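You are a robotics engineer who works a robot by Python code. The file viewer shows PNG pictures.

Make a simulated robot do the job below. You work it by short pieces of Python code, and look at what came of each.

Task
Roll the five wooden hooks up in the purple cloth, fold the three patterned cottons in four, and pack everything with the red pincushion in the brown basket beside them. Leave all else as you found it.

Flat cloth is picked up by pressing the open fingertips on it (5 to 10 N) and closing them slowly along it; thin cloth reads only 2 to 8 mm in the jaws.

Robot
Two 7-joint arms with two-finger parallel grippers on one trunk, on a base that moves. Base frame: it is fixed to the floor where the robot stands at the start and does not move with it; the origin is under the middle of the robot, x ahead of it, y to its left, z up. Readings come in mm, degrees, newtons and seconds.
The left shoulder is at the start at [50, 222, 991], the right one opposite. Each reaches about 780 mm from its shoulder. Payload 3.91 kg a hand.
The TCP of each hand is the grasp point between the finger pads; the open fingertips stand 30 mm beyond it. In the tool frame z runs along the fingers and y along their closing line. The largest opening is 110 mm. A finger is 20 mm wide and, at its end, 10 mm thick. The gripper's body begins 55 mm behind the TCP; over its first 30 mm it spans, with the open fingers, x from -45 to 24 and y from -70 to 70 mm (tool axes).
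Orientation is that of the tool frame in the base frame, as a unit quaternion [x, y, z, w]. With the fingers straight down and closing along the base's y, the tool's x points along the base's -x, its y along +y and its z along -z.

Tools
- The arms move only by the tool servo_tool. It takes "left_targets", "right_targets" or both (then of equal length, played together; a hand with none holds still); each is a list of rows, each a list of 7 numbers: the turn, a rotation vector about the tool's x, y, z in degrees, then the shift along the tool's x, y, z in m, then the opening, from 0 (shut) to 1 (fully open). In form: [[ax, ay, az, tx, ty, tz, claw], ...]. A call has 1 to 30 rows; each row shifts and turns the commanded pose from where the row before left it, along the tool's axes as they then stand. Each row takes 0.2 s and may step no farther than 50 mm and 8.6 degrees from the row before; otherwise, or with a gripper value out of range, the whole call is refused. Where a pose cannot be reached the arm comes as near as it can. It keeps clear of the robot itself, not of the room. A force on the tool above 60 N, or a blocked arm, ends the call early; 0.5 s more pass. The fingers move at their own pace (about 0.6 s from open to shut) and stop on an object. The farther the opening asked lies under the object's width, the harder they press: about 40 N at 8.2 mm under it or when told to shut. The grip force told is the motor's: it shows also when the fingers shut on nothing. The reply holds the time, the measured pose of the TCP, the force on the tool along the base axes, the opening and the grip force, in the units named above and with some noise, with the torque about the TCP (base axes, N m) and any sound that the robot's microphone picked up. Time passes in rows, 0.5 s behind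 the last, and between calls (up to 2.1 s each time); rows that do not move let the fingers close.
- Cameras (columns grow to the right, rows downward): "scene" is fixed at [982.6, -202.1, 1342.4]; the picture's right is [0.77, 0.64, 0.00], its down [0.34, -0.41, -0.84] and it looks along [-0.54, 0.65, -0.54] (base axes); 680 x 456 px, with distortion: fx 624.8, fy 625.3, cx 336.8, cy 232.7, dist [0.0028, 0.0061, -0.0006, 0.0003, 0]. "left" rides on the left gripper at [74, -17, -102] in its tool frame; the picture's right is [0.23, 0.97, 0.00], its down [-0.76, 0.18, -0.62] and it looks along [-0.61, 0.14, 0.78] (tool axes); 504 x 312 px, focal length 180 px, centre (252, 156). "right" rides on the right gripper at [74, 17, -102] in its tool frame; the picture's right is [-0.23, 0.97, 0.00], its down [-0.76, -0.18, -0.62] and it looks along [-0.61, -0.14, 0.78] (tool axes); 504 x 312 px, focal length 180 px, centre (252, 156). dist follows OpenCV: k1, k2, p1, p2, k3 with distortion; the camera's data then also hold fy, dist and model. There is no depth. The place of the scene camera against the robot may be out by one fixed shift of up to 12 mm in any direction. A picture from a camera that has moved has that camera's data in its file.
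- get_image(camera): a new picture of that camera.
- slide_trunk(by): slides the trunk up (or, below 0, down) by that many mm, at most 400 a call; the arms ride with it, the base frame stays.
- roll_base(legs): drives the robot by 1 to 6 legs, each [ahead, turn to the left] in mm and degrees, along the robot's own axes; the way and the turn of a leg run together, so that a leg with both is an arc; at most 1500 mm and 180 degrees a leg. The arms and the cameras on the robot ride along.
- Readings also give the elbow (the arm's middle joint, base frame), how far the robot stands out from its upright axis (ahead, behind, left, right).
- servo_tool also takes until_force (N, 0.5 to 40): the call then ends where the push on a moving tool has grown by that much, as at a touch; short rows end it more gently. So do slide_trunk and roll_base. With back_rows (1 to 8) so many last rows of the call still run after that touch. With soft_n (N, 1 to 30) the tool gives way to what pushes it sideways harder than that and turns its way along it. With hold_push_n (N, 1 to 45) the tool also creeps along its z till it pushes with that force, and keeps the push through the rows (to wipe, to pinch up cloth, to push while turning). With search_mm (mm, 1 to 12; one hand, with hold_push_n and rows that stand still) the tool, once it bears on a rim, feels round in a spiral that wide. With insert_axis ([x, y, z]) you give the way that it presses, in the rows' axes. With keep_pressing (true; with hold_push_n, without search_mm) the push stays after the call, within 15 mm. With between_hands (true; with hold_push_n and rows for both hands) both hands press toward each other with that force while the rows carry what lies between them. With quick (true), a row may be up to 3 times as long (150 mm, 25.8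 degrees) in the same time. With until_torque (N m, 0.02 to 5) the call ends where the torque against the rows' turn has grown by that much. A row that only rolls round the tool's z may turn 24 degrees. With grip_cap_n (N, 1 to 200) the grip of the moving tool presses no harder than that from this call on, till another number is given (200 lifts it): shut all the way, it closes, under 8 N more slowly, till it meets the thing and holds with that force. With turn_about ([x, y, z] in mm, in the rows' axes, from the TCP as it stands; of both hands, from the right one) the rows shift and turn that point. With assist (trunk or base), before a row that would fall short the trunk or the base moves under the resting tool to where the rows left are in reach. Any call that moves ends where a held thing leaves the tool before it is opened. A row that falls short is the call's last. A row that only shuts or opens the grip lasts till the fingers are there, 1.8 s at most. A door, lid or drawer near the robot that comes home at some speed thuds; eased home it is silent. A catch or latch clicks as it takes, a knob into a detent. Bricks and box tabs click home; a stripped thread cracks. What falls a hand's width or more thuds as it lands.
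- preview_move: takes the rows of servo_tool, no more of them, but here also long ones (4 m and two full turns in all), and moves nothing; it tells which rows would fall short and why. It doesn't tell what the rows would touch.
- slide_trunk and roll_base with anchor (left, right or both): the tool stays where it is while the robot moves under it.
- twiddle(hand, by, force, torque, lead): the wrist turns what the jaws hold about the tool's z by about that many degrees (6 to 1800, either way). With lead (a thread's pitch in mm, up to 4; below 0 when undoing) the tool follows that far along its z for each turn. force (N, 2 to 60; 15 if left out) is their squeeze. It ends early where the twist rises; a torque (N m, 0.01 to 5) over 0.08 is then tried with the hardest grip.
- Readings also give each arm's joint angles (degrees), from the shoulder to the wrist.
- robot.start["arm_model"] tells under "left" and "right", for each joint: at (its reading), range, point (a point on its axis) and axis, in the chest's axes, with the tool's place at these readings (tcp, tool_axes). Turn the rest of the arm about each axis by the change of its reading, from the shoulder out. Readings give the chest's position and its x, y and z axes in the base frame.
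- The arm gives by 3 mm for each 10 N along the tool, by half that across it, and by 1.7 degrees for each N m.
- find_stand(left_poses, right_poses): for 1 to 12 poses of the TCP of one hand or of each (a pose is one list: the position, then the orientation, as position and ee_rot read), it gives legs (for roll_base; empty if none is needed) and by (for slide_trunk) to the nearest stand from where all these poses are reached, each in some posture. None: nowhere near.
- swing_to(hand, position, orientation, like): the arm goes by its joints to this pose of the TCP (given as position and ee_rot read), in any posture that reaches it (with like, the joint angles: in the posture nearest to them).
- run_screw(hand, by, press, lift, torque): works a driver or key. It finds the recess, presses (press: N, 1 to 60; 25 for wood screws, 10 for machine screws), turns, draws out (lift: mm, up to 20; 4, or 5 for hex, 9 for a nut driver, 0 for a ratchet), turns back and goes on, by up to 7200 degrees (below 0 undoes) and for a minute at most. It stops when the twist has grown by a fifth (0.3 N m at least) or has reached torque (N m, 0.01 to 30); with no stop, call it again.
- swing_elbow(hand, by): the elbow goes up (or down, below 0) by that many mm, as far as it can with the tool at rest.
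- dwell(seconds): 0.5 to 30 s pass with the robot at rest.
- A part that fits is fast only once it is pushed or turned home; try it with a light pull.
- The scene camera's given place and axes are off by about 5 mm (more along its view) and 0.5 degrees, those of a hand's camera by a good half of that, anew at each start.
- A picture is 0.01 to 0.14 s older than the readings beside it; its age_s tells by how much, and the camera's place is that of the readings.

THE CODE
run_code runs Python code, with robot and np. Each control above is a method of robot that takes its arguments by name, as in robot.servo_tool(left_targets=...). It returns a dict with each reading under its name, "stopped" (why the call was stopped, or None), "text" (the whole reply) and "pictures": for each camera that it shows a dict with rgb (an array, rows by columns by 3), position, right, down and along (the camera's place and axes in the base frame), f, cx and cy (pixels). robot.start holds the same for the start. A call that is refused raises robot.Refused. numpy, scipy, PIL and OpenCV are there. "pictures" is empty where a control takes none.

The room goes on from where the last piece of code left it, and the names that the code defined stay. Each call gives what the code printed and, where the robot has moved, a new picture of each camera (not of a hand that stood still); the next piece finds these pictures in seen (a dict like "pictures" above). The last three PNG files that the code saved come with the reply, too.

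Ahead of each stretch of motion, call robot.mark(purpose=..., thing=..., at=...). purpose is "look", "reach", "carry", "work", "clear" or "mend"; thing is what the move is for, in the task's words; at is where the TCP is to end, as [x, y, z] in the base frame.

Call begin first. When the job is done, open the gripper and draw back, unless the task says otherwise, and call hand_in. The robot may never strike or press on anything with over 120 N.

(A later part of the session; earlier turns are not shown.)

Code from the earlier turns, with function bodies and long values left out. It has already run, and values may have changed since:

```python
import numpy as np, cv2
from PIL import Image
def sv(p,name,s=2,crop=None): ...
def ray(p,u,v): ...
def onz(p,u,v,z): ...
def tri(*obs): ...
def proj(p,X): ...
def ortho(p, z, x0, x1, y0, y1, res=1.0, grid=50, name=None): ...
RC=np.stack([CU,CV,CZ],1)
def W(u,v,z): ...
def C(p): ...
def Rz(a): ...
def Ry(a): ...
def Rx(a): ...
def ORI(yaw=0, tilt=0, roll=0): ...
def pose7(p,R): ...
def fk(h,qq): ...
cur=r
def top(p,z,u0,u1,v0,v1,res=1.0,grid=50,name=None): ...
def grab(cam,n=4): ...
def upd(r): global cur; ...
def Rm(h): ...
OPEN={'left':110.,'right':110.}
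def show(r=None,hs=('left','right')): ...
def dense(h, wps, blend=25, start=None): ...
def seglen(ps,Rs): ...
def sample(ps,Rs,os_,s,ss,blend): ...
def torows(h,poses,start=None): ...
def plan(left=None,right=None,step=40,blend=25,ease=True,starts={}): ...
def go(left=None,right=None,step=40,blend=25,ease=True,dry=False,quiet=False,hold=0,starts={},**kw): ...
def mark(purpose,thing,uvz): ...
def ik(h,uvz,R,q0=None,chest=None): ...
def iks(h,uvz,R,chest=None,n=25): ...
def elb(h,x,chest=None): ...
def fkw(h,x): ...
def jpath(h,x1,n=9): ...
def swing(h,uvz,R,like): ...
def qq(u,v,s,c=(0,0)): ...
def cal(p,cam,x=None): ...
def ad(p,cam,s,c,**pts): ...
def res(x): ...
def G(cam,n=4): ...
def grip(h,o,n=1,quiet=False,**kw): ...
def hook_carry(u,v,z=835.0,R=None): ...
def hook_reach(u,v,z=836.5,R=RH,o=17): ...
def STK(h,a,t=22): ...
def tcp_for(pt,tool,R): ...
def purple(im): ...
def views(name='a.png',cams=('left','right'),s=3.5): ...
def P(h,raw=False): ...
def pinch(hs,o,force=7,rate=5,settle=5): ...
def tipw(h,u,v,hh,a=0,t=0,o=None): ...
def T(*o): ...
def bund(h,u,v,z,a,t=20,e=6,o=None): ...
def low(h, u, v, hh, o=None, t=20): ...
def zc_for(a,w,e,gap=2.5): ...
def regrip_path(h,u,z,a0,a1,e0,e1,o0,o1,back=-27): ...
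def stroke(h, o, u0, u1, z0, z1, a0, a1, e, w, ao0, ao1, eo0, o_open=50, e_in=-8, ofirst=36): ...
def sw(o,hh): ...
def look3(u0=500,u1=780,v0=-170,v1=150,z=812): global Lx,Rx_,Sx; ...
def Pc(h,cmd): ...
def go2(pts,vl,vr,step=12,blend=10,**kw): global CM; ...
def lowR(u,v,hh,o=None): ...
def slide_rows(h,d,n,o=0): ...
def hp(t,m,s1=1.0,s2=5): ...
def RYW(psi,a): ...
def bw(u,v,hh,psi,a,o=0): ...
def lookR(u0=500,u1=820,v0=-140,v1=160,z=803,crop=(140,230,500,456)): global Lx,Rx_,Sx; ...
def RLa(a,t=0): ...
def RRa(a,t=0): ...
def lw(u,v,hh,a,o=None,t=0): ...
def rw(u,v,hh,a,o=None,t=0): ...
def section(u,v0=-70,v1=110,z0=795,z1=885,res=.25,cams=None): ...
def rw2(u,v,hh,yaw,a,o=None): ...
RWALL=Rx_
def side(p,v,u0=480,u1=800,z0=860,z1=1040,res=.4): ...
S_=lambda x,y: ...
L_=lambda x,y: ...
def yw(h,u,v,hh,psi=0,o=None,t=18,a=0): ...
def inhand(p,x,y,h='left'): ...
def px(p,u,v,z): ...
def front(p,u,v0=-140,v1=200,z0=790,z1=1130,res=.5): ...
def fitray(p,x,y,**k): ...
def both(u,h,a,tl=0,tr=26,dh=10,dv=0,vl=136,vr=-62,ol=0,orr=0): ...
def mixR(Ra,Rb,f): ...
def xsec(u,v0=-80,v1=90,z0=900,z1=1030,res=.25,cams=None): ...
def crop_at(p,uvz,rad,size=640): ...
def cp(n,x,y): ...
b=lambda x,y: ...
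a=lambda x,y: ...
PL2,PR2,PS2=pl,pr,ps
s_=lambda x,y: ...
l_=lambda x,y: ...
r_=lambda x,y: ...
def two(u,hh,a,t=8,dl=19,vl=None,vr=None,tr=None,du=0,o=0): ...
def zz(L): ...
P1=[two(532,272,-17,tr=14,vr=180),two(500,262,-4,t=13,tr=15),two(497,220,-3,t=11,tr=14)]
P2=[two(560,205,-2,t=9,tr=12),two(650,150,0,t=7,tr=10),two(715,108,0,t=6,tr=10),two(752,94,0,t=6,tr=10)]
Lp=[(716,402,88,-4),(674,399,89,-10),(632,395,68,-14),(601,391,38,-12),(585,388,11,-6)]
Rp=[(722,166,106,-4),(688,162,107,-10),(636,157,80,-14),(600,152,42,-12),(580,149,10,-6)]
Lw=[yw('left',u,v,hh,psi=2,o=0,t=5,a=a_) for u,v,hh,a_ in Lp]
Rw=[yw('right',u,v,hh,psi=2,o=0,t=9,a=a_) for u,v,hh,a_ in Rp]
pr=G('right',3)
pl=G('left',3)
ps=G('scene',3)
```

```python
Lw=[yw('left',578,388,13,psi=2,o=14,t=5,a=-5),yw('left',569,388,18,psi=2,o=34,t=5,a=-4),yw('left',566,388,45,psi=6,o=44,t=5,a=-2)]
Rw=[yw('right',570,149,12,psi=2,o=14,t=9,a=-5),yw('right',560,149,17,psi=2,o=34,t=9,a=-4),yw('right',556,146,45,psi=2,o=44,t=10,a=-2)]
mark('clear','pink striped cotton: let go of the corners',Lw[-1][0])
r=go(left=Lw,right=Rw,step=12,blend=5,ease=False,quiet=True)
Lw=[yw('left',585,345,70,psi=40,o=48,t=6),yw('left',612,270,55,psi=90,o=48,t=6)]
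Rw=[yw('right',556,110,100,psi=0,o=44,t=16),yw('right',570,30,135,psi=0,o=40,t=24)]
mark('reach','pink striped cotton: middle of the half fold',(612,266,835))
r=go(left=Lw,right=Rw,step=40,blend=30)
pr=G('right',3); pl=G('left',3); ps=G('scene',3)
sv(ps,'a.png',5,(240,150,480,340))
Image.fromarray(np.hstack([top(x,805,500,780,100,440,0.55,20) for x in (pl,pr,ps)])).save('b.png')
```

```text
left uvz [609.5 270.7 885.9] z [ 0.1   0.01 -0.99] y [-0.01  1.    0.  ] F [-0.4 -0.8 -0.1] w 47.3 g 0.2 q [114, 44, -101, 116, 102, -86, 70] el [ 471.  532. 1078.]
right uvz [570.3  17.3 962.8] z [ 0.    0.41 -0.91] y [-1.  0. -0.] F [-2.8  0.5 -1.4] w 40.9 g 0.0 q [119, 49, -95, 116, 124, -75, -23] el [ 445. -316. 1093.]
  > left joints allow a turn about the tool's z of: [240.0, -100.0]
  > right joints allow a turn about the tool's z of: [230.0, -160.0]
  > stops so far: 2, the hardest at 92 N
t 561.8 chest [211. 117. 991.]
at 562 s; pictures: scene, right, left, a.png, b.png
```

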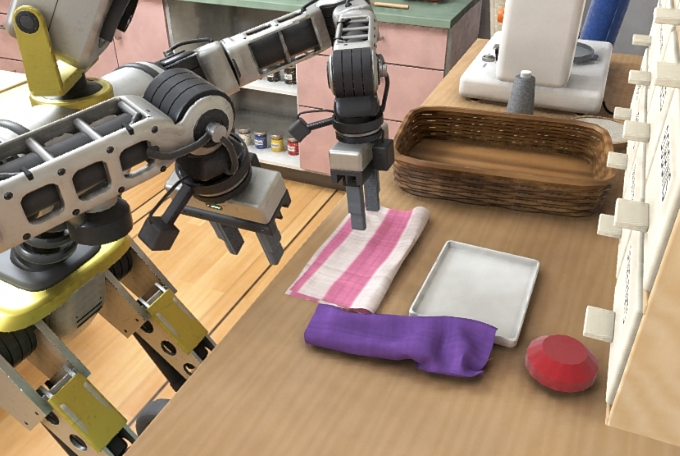

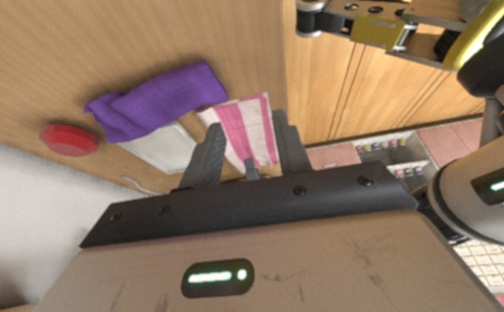

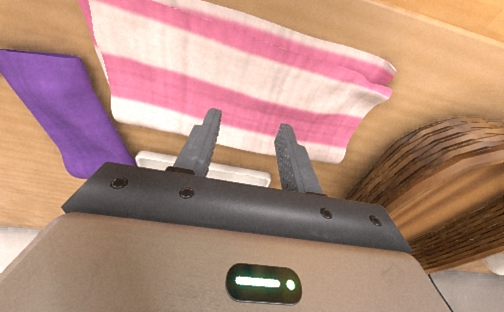

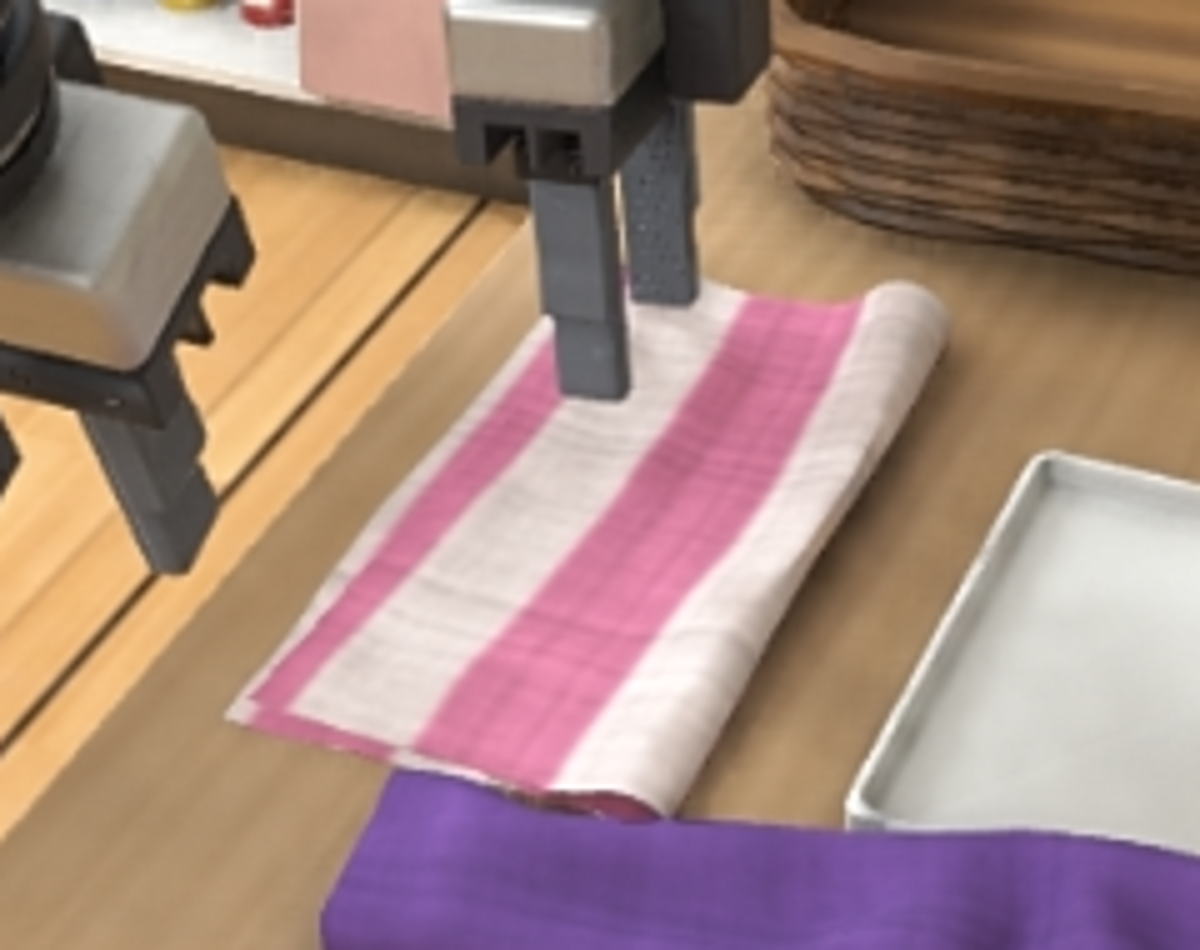

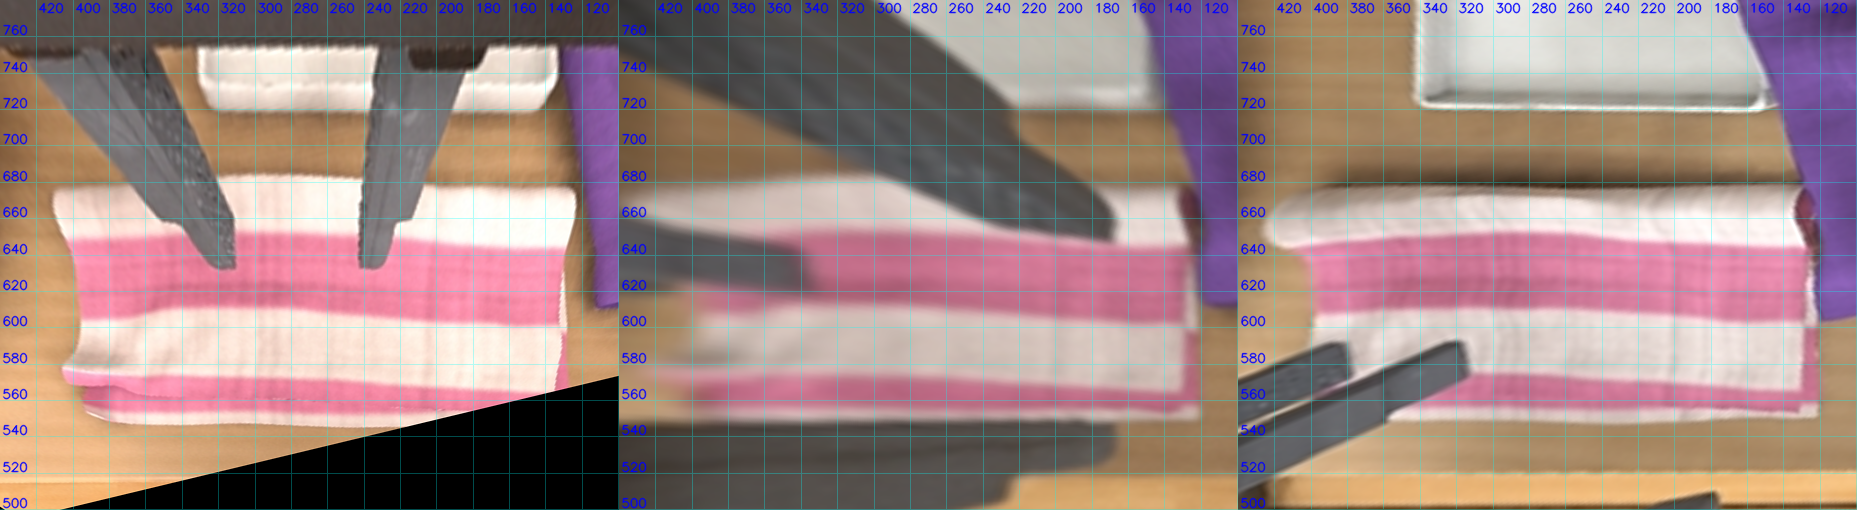

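```python
def pinch(hs,o,force=7,rate=5,settle=4,end=3):
    r=upd(robot.servo_tool(**{h+'_targets':[[0,0,0,0,0,0,o/110]]*settle for h in hs},hold_push_n=force))
    print('pressed',[(C(cur[h+'_position']).round(1),C(cur[h+'_contact_force']).round(1)) for h in hs],cur['clock'])
    n=int(np.ceil(o/rate)); seq=list(np.linspace(o,0,n+1)[1:])+[0]*end
    rows=[[0,0,0,(0.00015 if i%2 else -0.00015) if i<n else 0,0,0,float(x)/110] for i,x in enumerate(seq)]
    r=upd(robot.servo_tool(**{h+'_targets':rows for h in hs},hold_push_n=force))
    for h in hs: OPEN[h]=0
    show(r,hs);return r
r=go(left=[yw('left',611,263,5,psi=90,o=46,t=0)],step=25)
mark('work','pink striped cotton: pinch the second crease',(611,263,832))
r=pinch(('left',),46,force=8,rate=4.6)
pl=G('left',3); ps=G('scene',3)
sv(ps,'a.png',5,(240,150,480,340)); sv(pl,'b.png',3,(50,0,450,220))
```

```text
left uvz [610.9 262.6 835.5] z [-0.   -0.01 -1.  ] y [ 0.    1.   -0.01] F [-0.4 -1.1  1.3] w 47.3 g 0.0 q [107, 42, -103, 112, 101, -83, 68] el [ 488.  523. 1054.]
  > left joints allow a turn about the tool's z of: [240.0, -100.0]
  > stops so far: 2, the hardest at 92 N
t 563.1 chest [211. 117. 991.]
pressed [(array([610.8, 262.3, 831.8]), array([-0.5, -1.1,  6.1]))] 564.2
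left uvz [610.7 261.9 831.8] z [ 0.   -0.01 -1.  ] y [ 0.01  1.   -0.01] F [-0.8 -1.9  7.2] w 2.5 g 40.2 q [106, 42, -103, 112, 100, -83, 68] el [ 488.  523. 1051.]
  > left joints allow a turn about the tool's z of: [240.0, -100.0]
  > stops so far: 2, the hardest at 92 N
t 569.0 chest [211. 116. 991.]
at 569 s; pictures: scene, left, a.png, b.png
```

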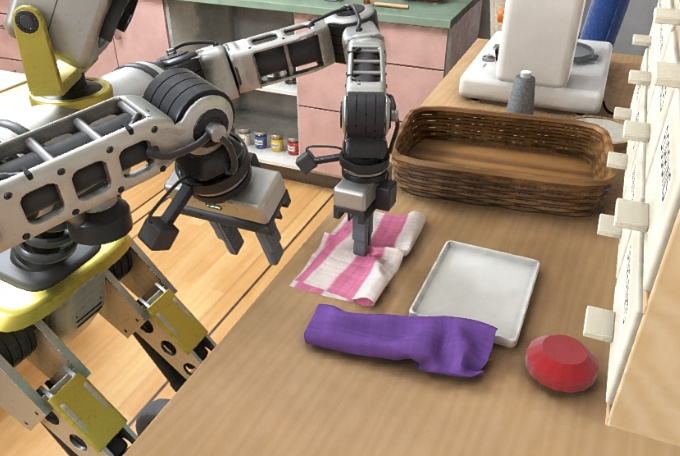

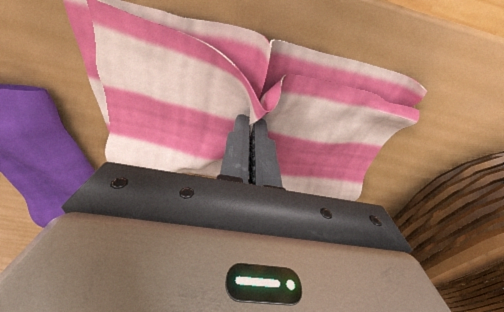

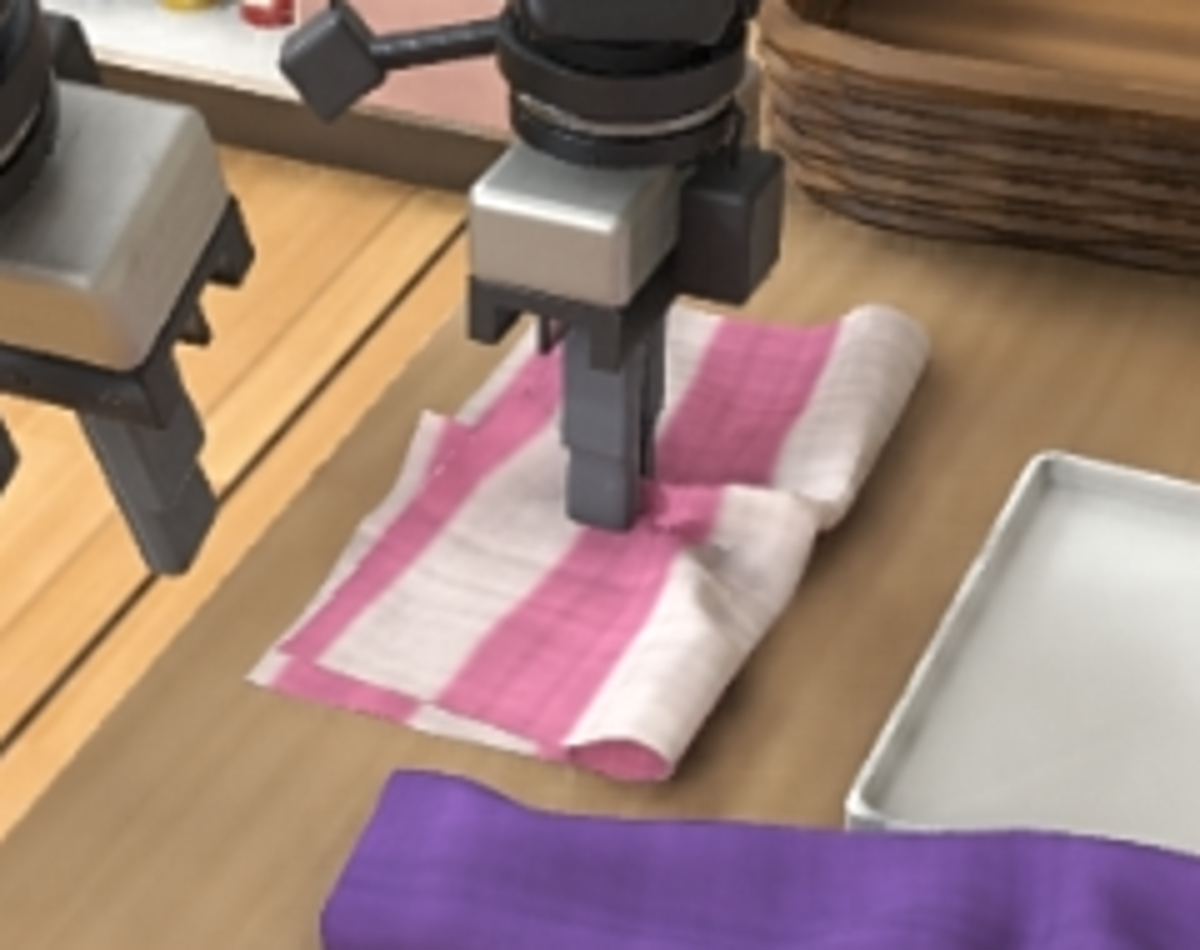

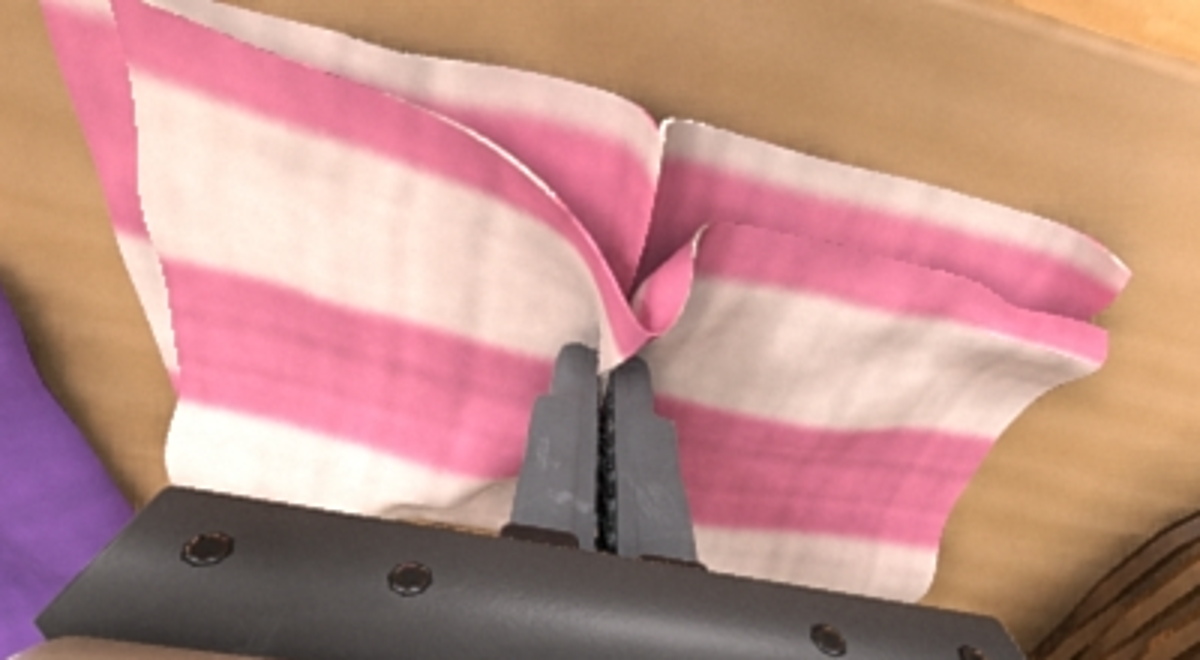

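```python
Lw=[yw('left',611,263,70,psi=90,o=0,t=0),yw('left',600,285,135,psi=72,o=0,t=2),yw('left',545,370,150,psi=18,o=0,t=4),yw('left',496,404,145,psi=0,o=0,t=4)]
go(left=Lw+[yw('left',492,404,85,psi=0,o=0,t=4)],step=30,blend=30,dry=True)
mark('work','pink striped cotton: second fold',Lw[-1][0])
r=go(left=Lw,step=30,blend=30,hold=2)
pl=G('left',1); ps=G('scene',1); pr=G('right',1)
sv(ps,'a.png',5,(240,60,440,300)); sv(pl,'b.png',3,(50,0,450,220)); sv(pr,'c.png',4,(150,60,450,240))
```

```text
22 rows: every row is in reach
left uvz [495.7 405.3 975.8] z [ 0.   -0.06 -1.  ] y [1.   0.01 0.  ] F [-0.5 -0.7  0.6] w 2.5 g 39.9 q [116, 76, -78, 126, 121, -112, -32] el [ 341.  623. 1035.]
  > left joints allow a turn about the tool's z of: [140.0, -200.0]
  > stops so far: 2, the hardest at 92 N
t 573.5 chest [211. 117. 992.]
at 574 s; pictures: scene, left, a.png, b.png, c.png
```

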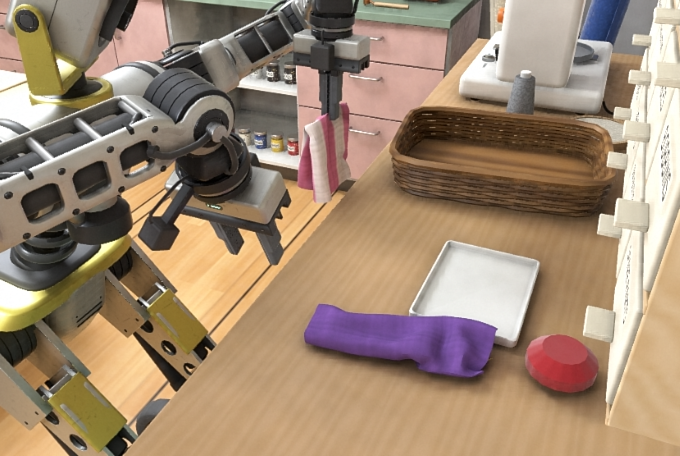

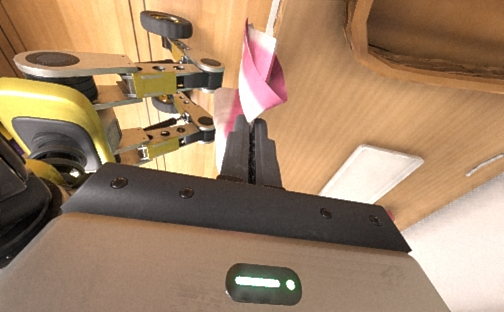

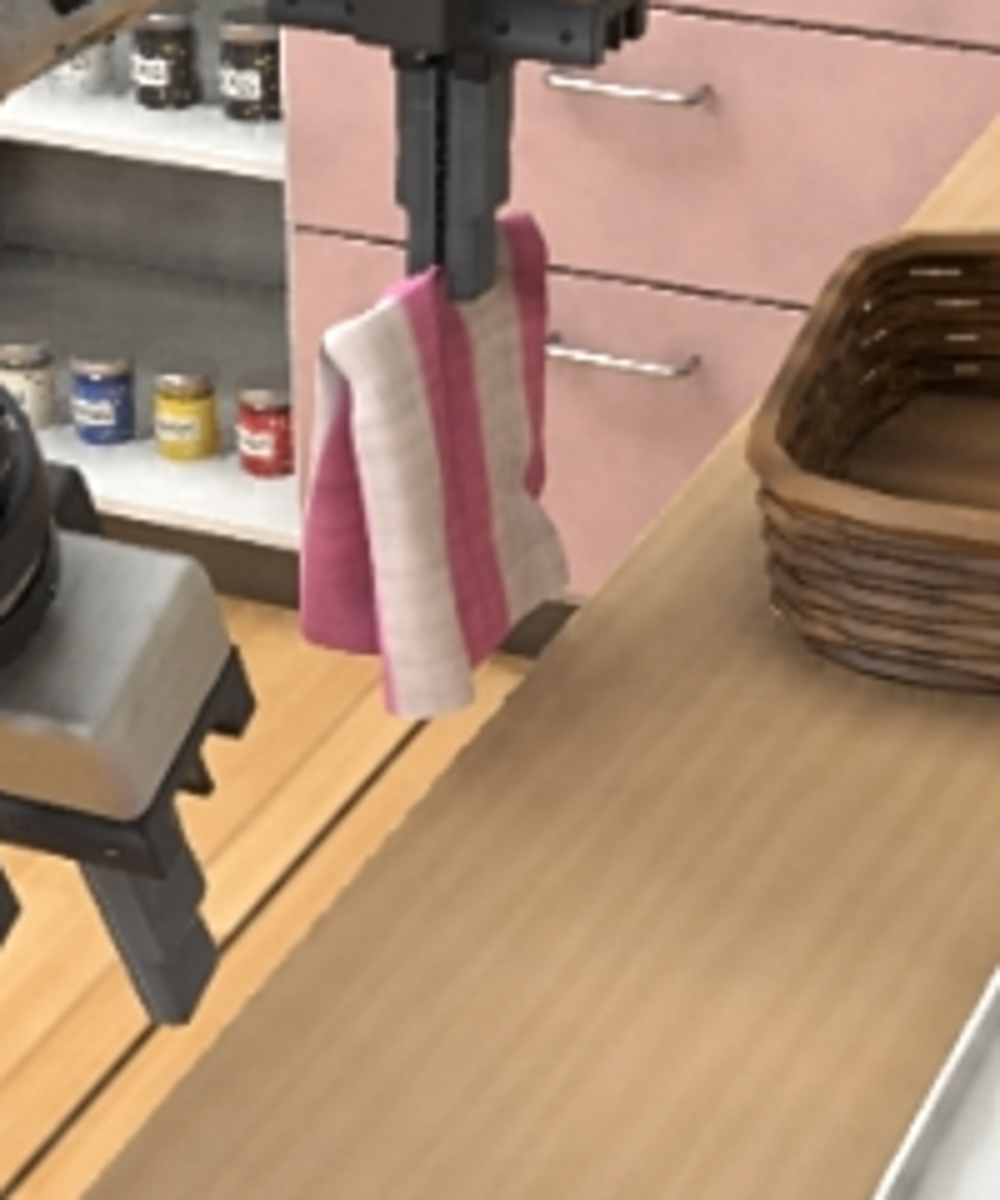

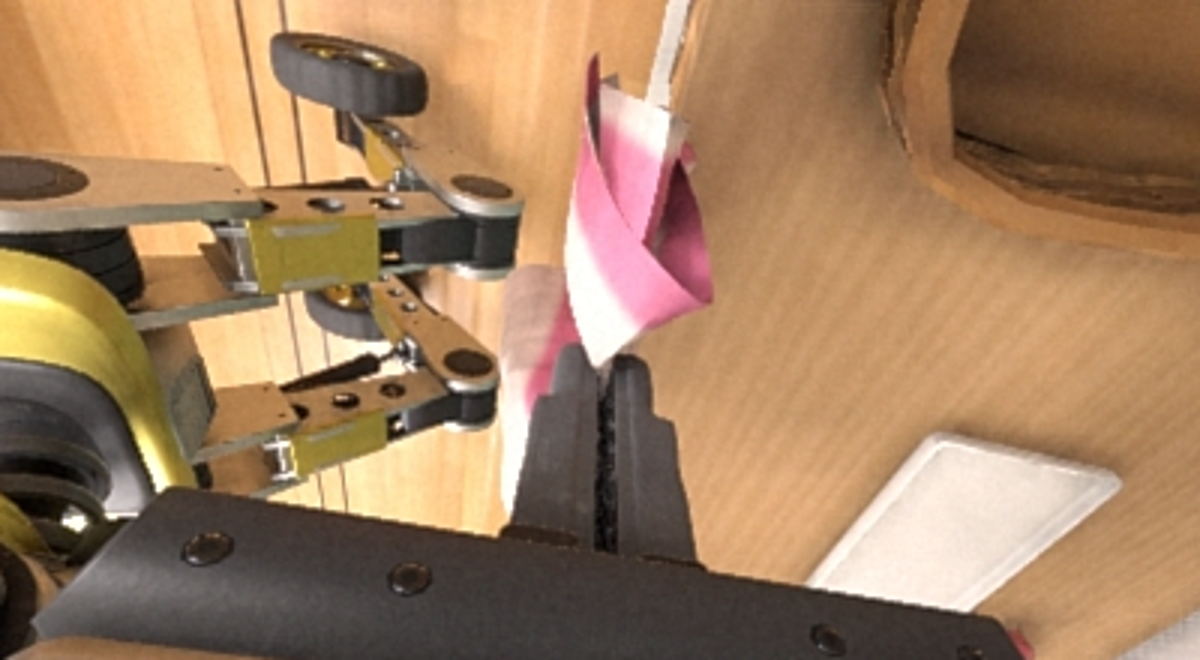

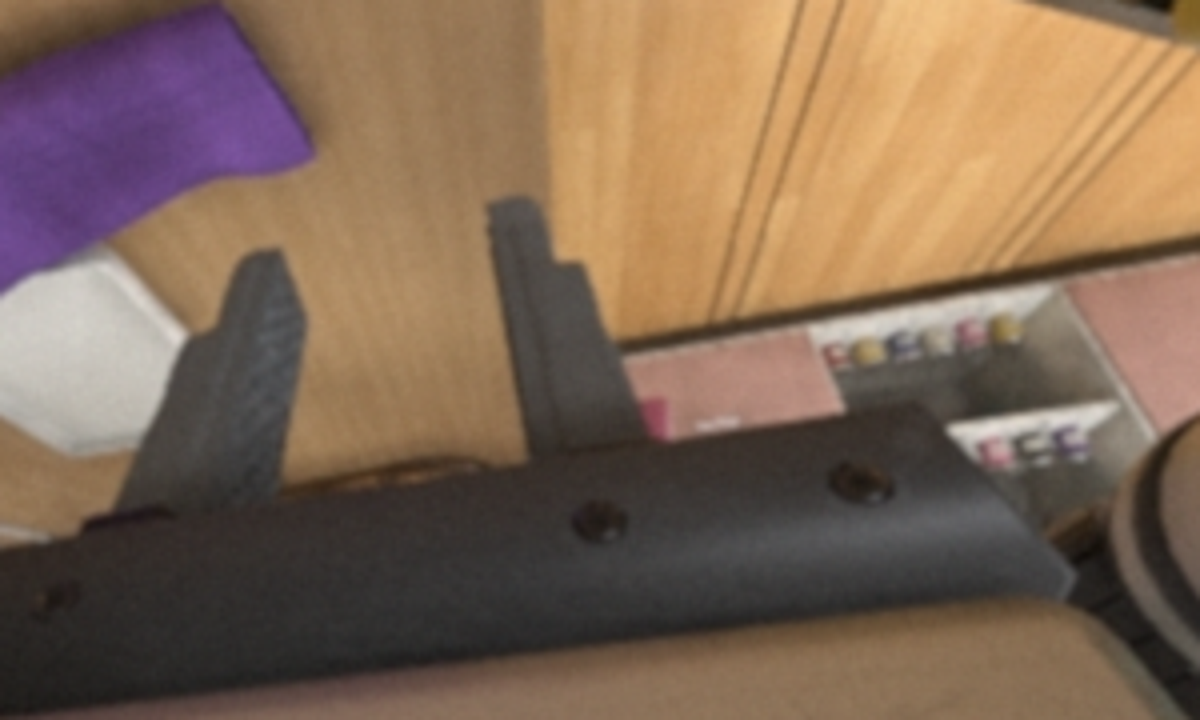

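```python
Lw=[yw('left',482,404,130,o=0,t=3),yw('left',482,404,82,o=0,t=2),yw('left',545,404,60,o=0,t=0),yw('left',650,404,42,o=0,t=0),yw('left',785,404,28,o=0,t=0),yw('left',810,404,15,o=0,t=0,a=3)]
go(left=Lw,step=28,blend=18,dry=True)
mark('work','pink striped cotton: lay it flat, folded in four',Lw[-1][0])
r=go(left=Lw,step=28,blend=18)
pl=G('left',3); ps=G('scene',3)
sv(ps,'a.png',7,(400,150,560,280)); sv(pl,'b.png',3,(50,0,450,220))
Image.fromarray(np.hstack([top(x,806,650,890,300,500,0.4,20) for x in (pl,ps)])).save('c.png')
```

```text
16 rows: every row is in reach
left uvz [811.  403.5 844.7] z [-0.05 -0.   -1.  ] y [ 1.   -0.   -0.05] F [-0.6 -0.2  1. ] w 2.5 g 39.4 q [95, 26, -93, 39, 94, -96, -77] el [ 537.  451. 1016.]
  > left joints allow a turn about the tool's z of: [90.0, -250.0]
  > stops so far: 2, the hardest at 92 N
t 578.2 chest [211. 117. 991.]
at 578 s; pictures: scene, left, a.png, b.png, c.png
```

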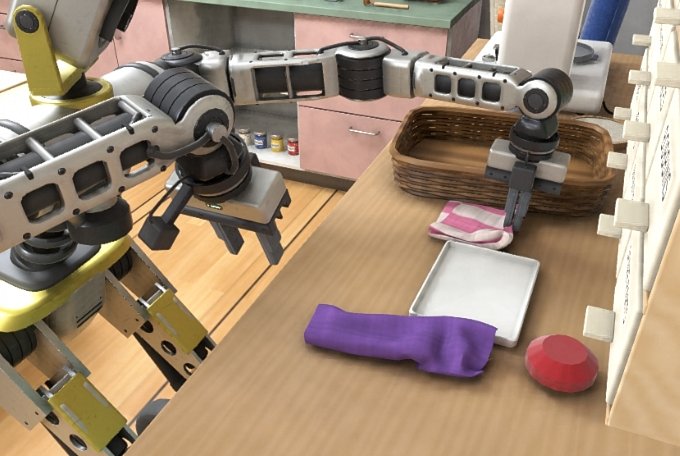

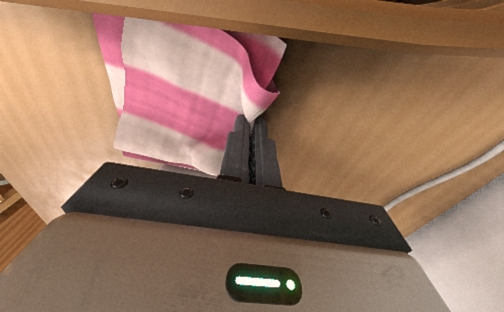

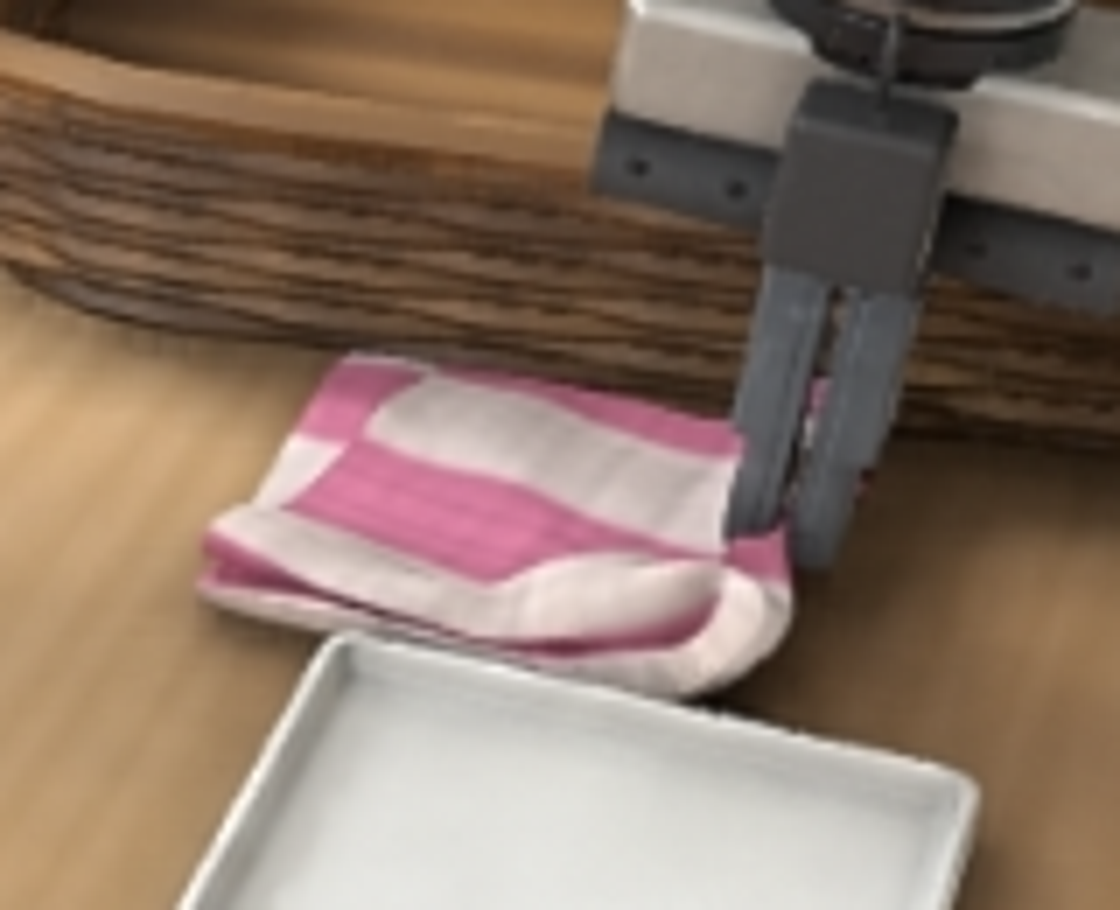

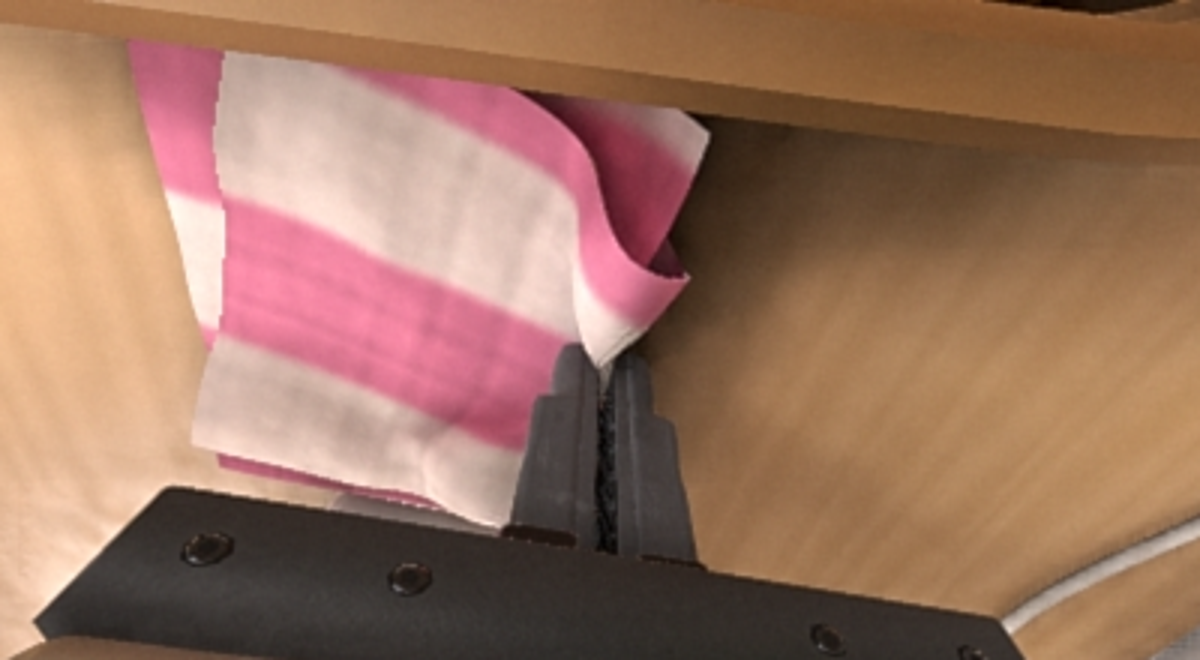

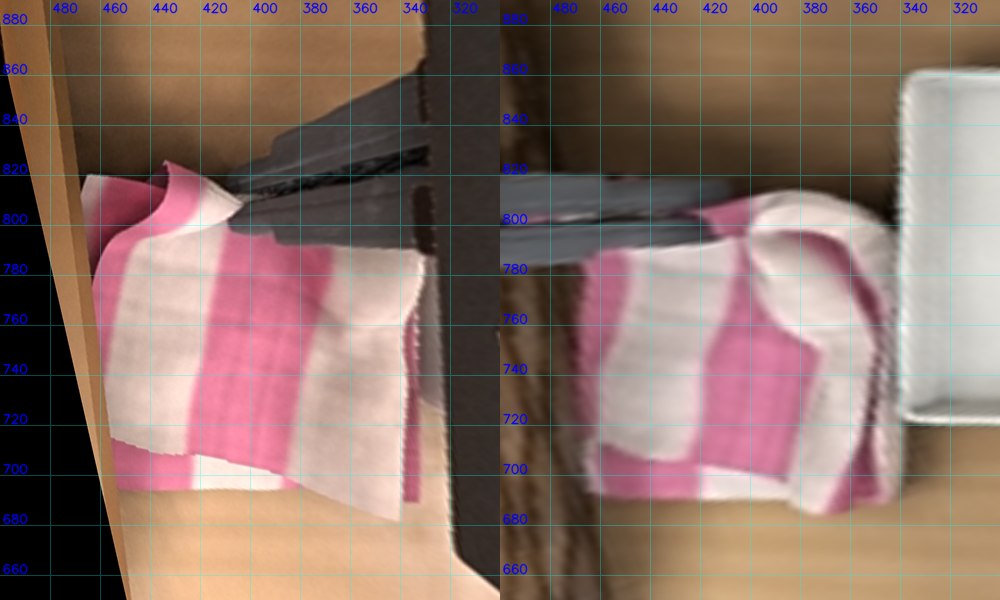

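```python
l_=lambda x,y:(PL2,)+qq(x,y,3.8); r_=lambda x,y:(PR2,)+qq(x,y,3.8)
print('cab low-left-front',T(l_(1412,584),r_(352,460)))
print('cab next drawer',T(l_(1510,680),r_(195,562)))
print('knob',T(l_(1370,652),r_(243,405)))
print('cab back',fitray(*l_(1515,543),v=272))
for n,(x,y) in {'shelf corner':(100,880),'shelf2':(135,857),'bracket':(355,722)}.items():
    print(n,[fitray(*r_(x,y),u=u) for u in (830,880,1035)])
w_=lambda x,y:(RWALL,)+qq(x,y,3)
print('shelf',T(r_(135,857),w_(1172,305)),T(r_(100,880),w_(1183,303)), 'bracket',T(r_(355,722),w_(1012,440)))
for psi,t in [(132,90),(128,90),(128,100),(125,105)]:
    for (u,v) in [(983,345),(983,630)]:
        w=yw('left',u,v,188,psi=psi,t=t); q,e=ik('left',w[0],w[1],q0=[95,26,-93,39,94,-40,60]); print(psi,t,v,q,e,fkw('left',q)[2][3].round(0),fkw('left',q)[2][5].round(0))
```

```text
cab low-left-front (array([ 923. ,  254.1, 1081.5]), [0.5, 0.5])
cab next drawer (array([ 922.7,  250.1, 1155.2]), [1.2, 1.2])
knob (array([ 910.7,  208.5, 1096.4]), [0.1, 0.1])
cab back [1014.   272.  1086.9]
shelf corner [array([ 830. ,  280.7, 1256.4]), array([ 880. ,  305.7, 1268.5]), array([1035. ,  383.2, 1306.3])]
shelf2 [array([ 830. ,  282.9, 1247.1]), array([ 880. ,  308.2, 1257.9]), array([1035. ,  386.7, 1291.4])]
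bracket [array([ 830. ,  302.7, 1178.2]), array([ 880. ,  330.9, 1179. ]), array([1035. ,  418.3, 1181.4])]
shelf (array([ 836.2,  286.8, 1247.2]), [1.5, 1.5]) (array([ 835.4,  285. , 1255.2]), [3.0, 3.0]) bracket (array([1069.2,  437.1, 1182.8]), [1.0, 1.0])
132 90 345 [ 100.   -3. -133.   31.   38.  -68.  102.] 0.0 [ 556.  307. 1029.] [819. 197. 985.]
132 90 630 [  98.   27. -124.   30.   21.  -41.  102.] 0.0 [ 534.  458. 1018.] [820. 482. 987.]
128 90 345 [ 102.    2. -129.   41.   33.  -68.  104.] 0.0 [ 556.  333. 1041.] [808. 205. 983.]
128 90 630 [  98.   32. -117.   36.   13.  -39.  102.] 0.0 [ 523.  480. 1019.] [809. 494. 989.]
128 100 345 [  99.    1. -134.   38.   24.  -70.  113.] 0.0 [ 558.  328. 1024.] [813. 216. 951.]
128 100 630 [  95.   29. -126.   32.    1.  -42.  122.] 0.0 [ 530.  468. 1003.] [812. 495. 948.]
125 105 345 [  98.    3. -134.   41.   16.  -71.  118.] 0.0 [ 559.  339. 1019.] [809. 225. 932.]
125 105 630 [  94.   29. -131.   30.   -8.  -42.  134.] 0.0 [530. 469. 997.] [808. 510. 933.]
at 578 s; pictures: none, as the robot has not moved
```

```python
def boxpts(x0,x1,y0,y1,z0,z1,n=4):
    return np.array([[x,y,z] for x in np.linspace(x0,x1,n) for y in np.linspace(y0,y1,n) for z in np.linspace(z0,z1,n)])
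def handpts(h,o):
    s=-17 if h=='left' else 17
    return {'cam':boxpts(56,104,s-20,s+20,-145,-96),'body':boxpts(-45,24,-70,70,-85,-55,5),'motor':boxpts(-50,35,-50,50,-130,-85),'wrist':boxpts(-45,45,-45,45,-235,-130),'fing':boxpts(-10,10,-o/2-14,o/2+14,-55,30)}
OBS={'table':(515,1100,-900,1500,700,801),'basket':(588,918,478,733,800,891),'cabinet':(900,1100,-400,256,1080,1600),'shelf':(833,1100,283,1200,1245,1275),'wall':(1035,1200,-900,1500,700,2000),'cushion':(876,956,83,163,800,852),'tray':(722,862,140,330,800,816)}
def bd(X,b):
    lo=np.array(b[0::2]);hi=np.array(b[1::2]);d=np.maximum(np.maximum(lo-X,X-hi),0);n=np.linalg.norm(d,axis=1)
    ins=np.minimum(X-lo,hi-X).min(1);return np.where(n>0,n,-ins).min()
def clear(h,wps,extra={},skip=(),step=15,blend=25,lim=30):
    pl_=plan(**{h:wps},step=step,blend=blend)[h];best={}
    for i,(p_,R_,o_) in enumerate(pl_):
        p_=np.array(p_);Ru=RC.T@R_
        pu=p_ if abs(np.linalg.norm(np.array(pl_[-1][0])-np.array(wps[-1][0])))<2 else C(p_)
        for k,X in handpts(h,o_).items():
            Y=X@Ru.T+pu
            for n,b in {**OBS,**extra}.items():
                if n in skip: continue
                d=bd(Y,b)
                if d<best.get((k,n),(1e9,))[0]: best[(k,n)]=(round(float(d)),i,len(pl_))
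    print({k:v for k,v in best.items() if v[0]<lim})
dG=np.array([np.sin(np.radians(128)),-np.cos(np.radians(128)),0])
REL=[yw('left',820,404,15,o=14,t=0,a=1),yw('left',830,404,20,o=36,t=0,a=-3),yw('left',832,404,52,o=42,t=0,a=-6)]
APP=[yw('left',835,385,125,psi=45,t=22,o=42),yw('left',885,335,172,psi=103,t=62,o=42),yw('left',938,305,184,psi=128,t=96,o=42)]
clear('left',REL+APP,extra={'pink':(690,850,335,472,800,835),'green':(975,1000,310,562,972,1130)})
r=go(left=REL+APP,step=40,blend=25,dry=True)
```

```text
{('fing', 'table'): (14, 0, 65), ('fing', 'pink'): (-16, 0, 65)}
25 rows: every row is in reach
at 578 s; pictures: scene
```

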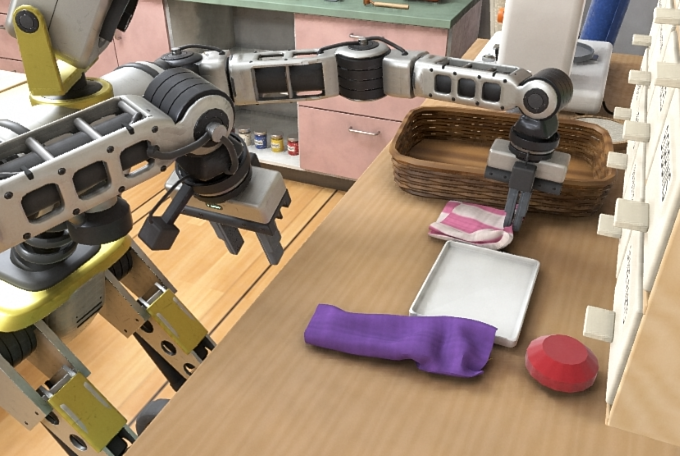

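```python
REL=[yw('left',822,404,15,o=0,t=0,a=1),yw('left',829,404,17,o=16,t=0,a=-1),yw('left',838,404,23,o=38,t=0,a=-4),yw('left',838,404,50,o=42,t=0,a=-7)]
mark('clear','pink striped cotton: let go',REL[-1][0])
r=go(left=REL,step=13,blend=4,ease=False,quiet=True)
mark('reach','green dotted cotton: lower corner',APP[-1][0])
r=go(left=APP,step=40,blend=30)
pl=G('left',4); ps=G('scene',4)
sv(ps,'a.png',6,(400,120,620,280)); sv(pl,'b.png',4,(60,0,440,200))
```

```text
left uvz [915.1 286.5 982.4] z [0.78 0.62 0.1 ] y [-0.62  0.78  0.  ] F [ 1.7 -1.1  2.7] w 41.4 g 0.1 q [95, 8, -107, 57, 6, -86, 101] el [ 558.  363. 1012.]
  > left joints allow a turn about the tool's z of: [290.0, -90.0]
  > stops so far: 2, the hardest at 92 N
t 584.9 chest [211. 117. 991.]
at 585 s; pictures: scene, left, a.png, b.png
```

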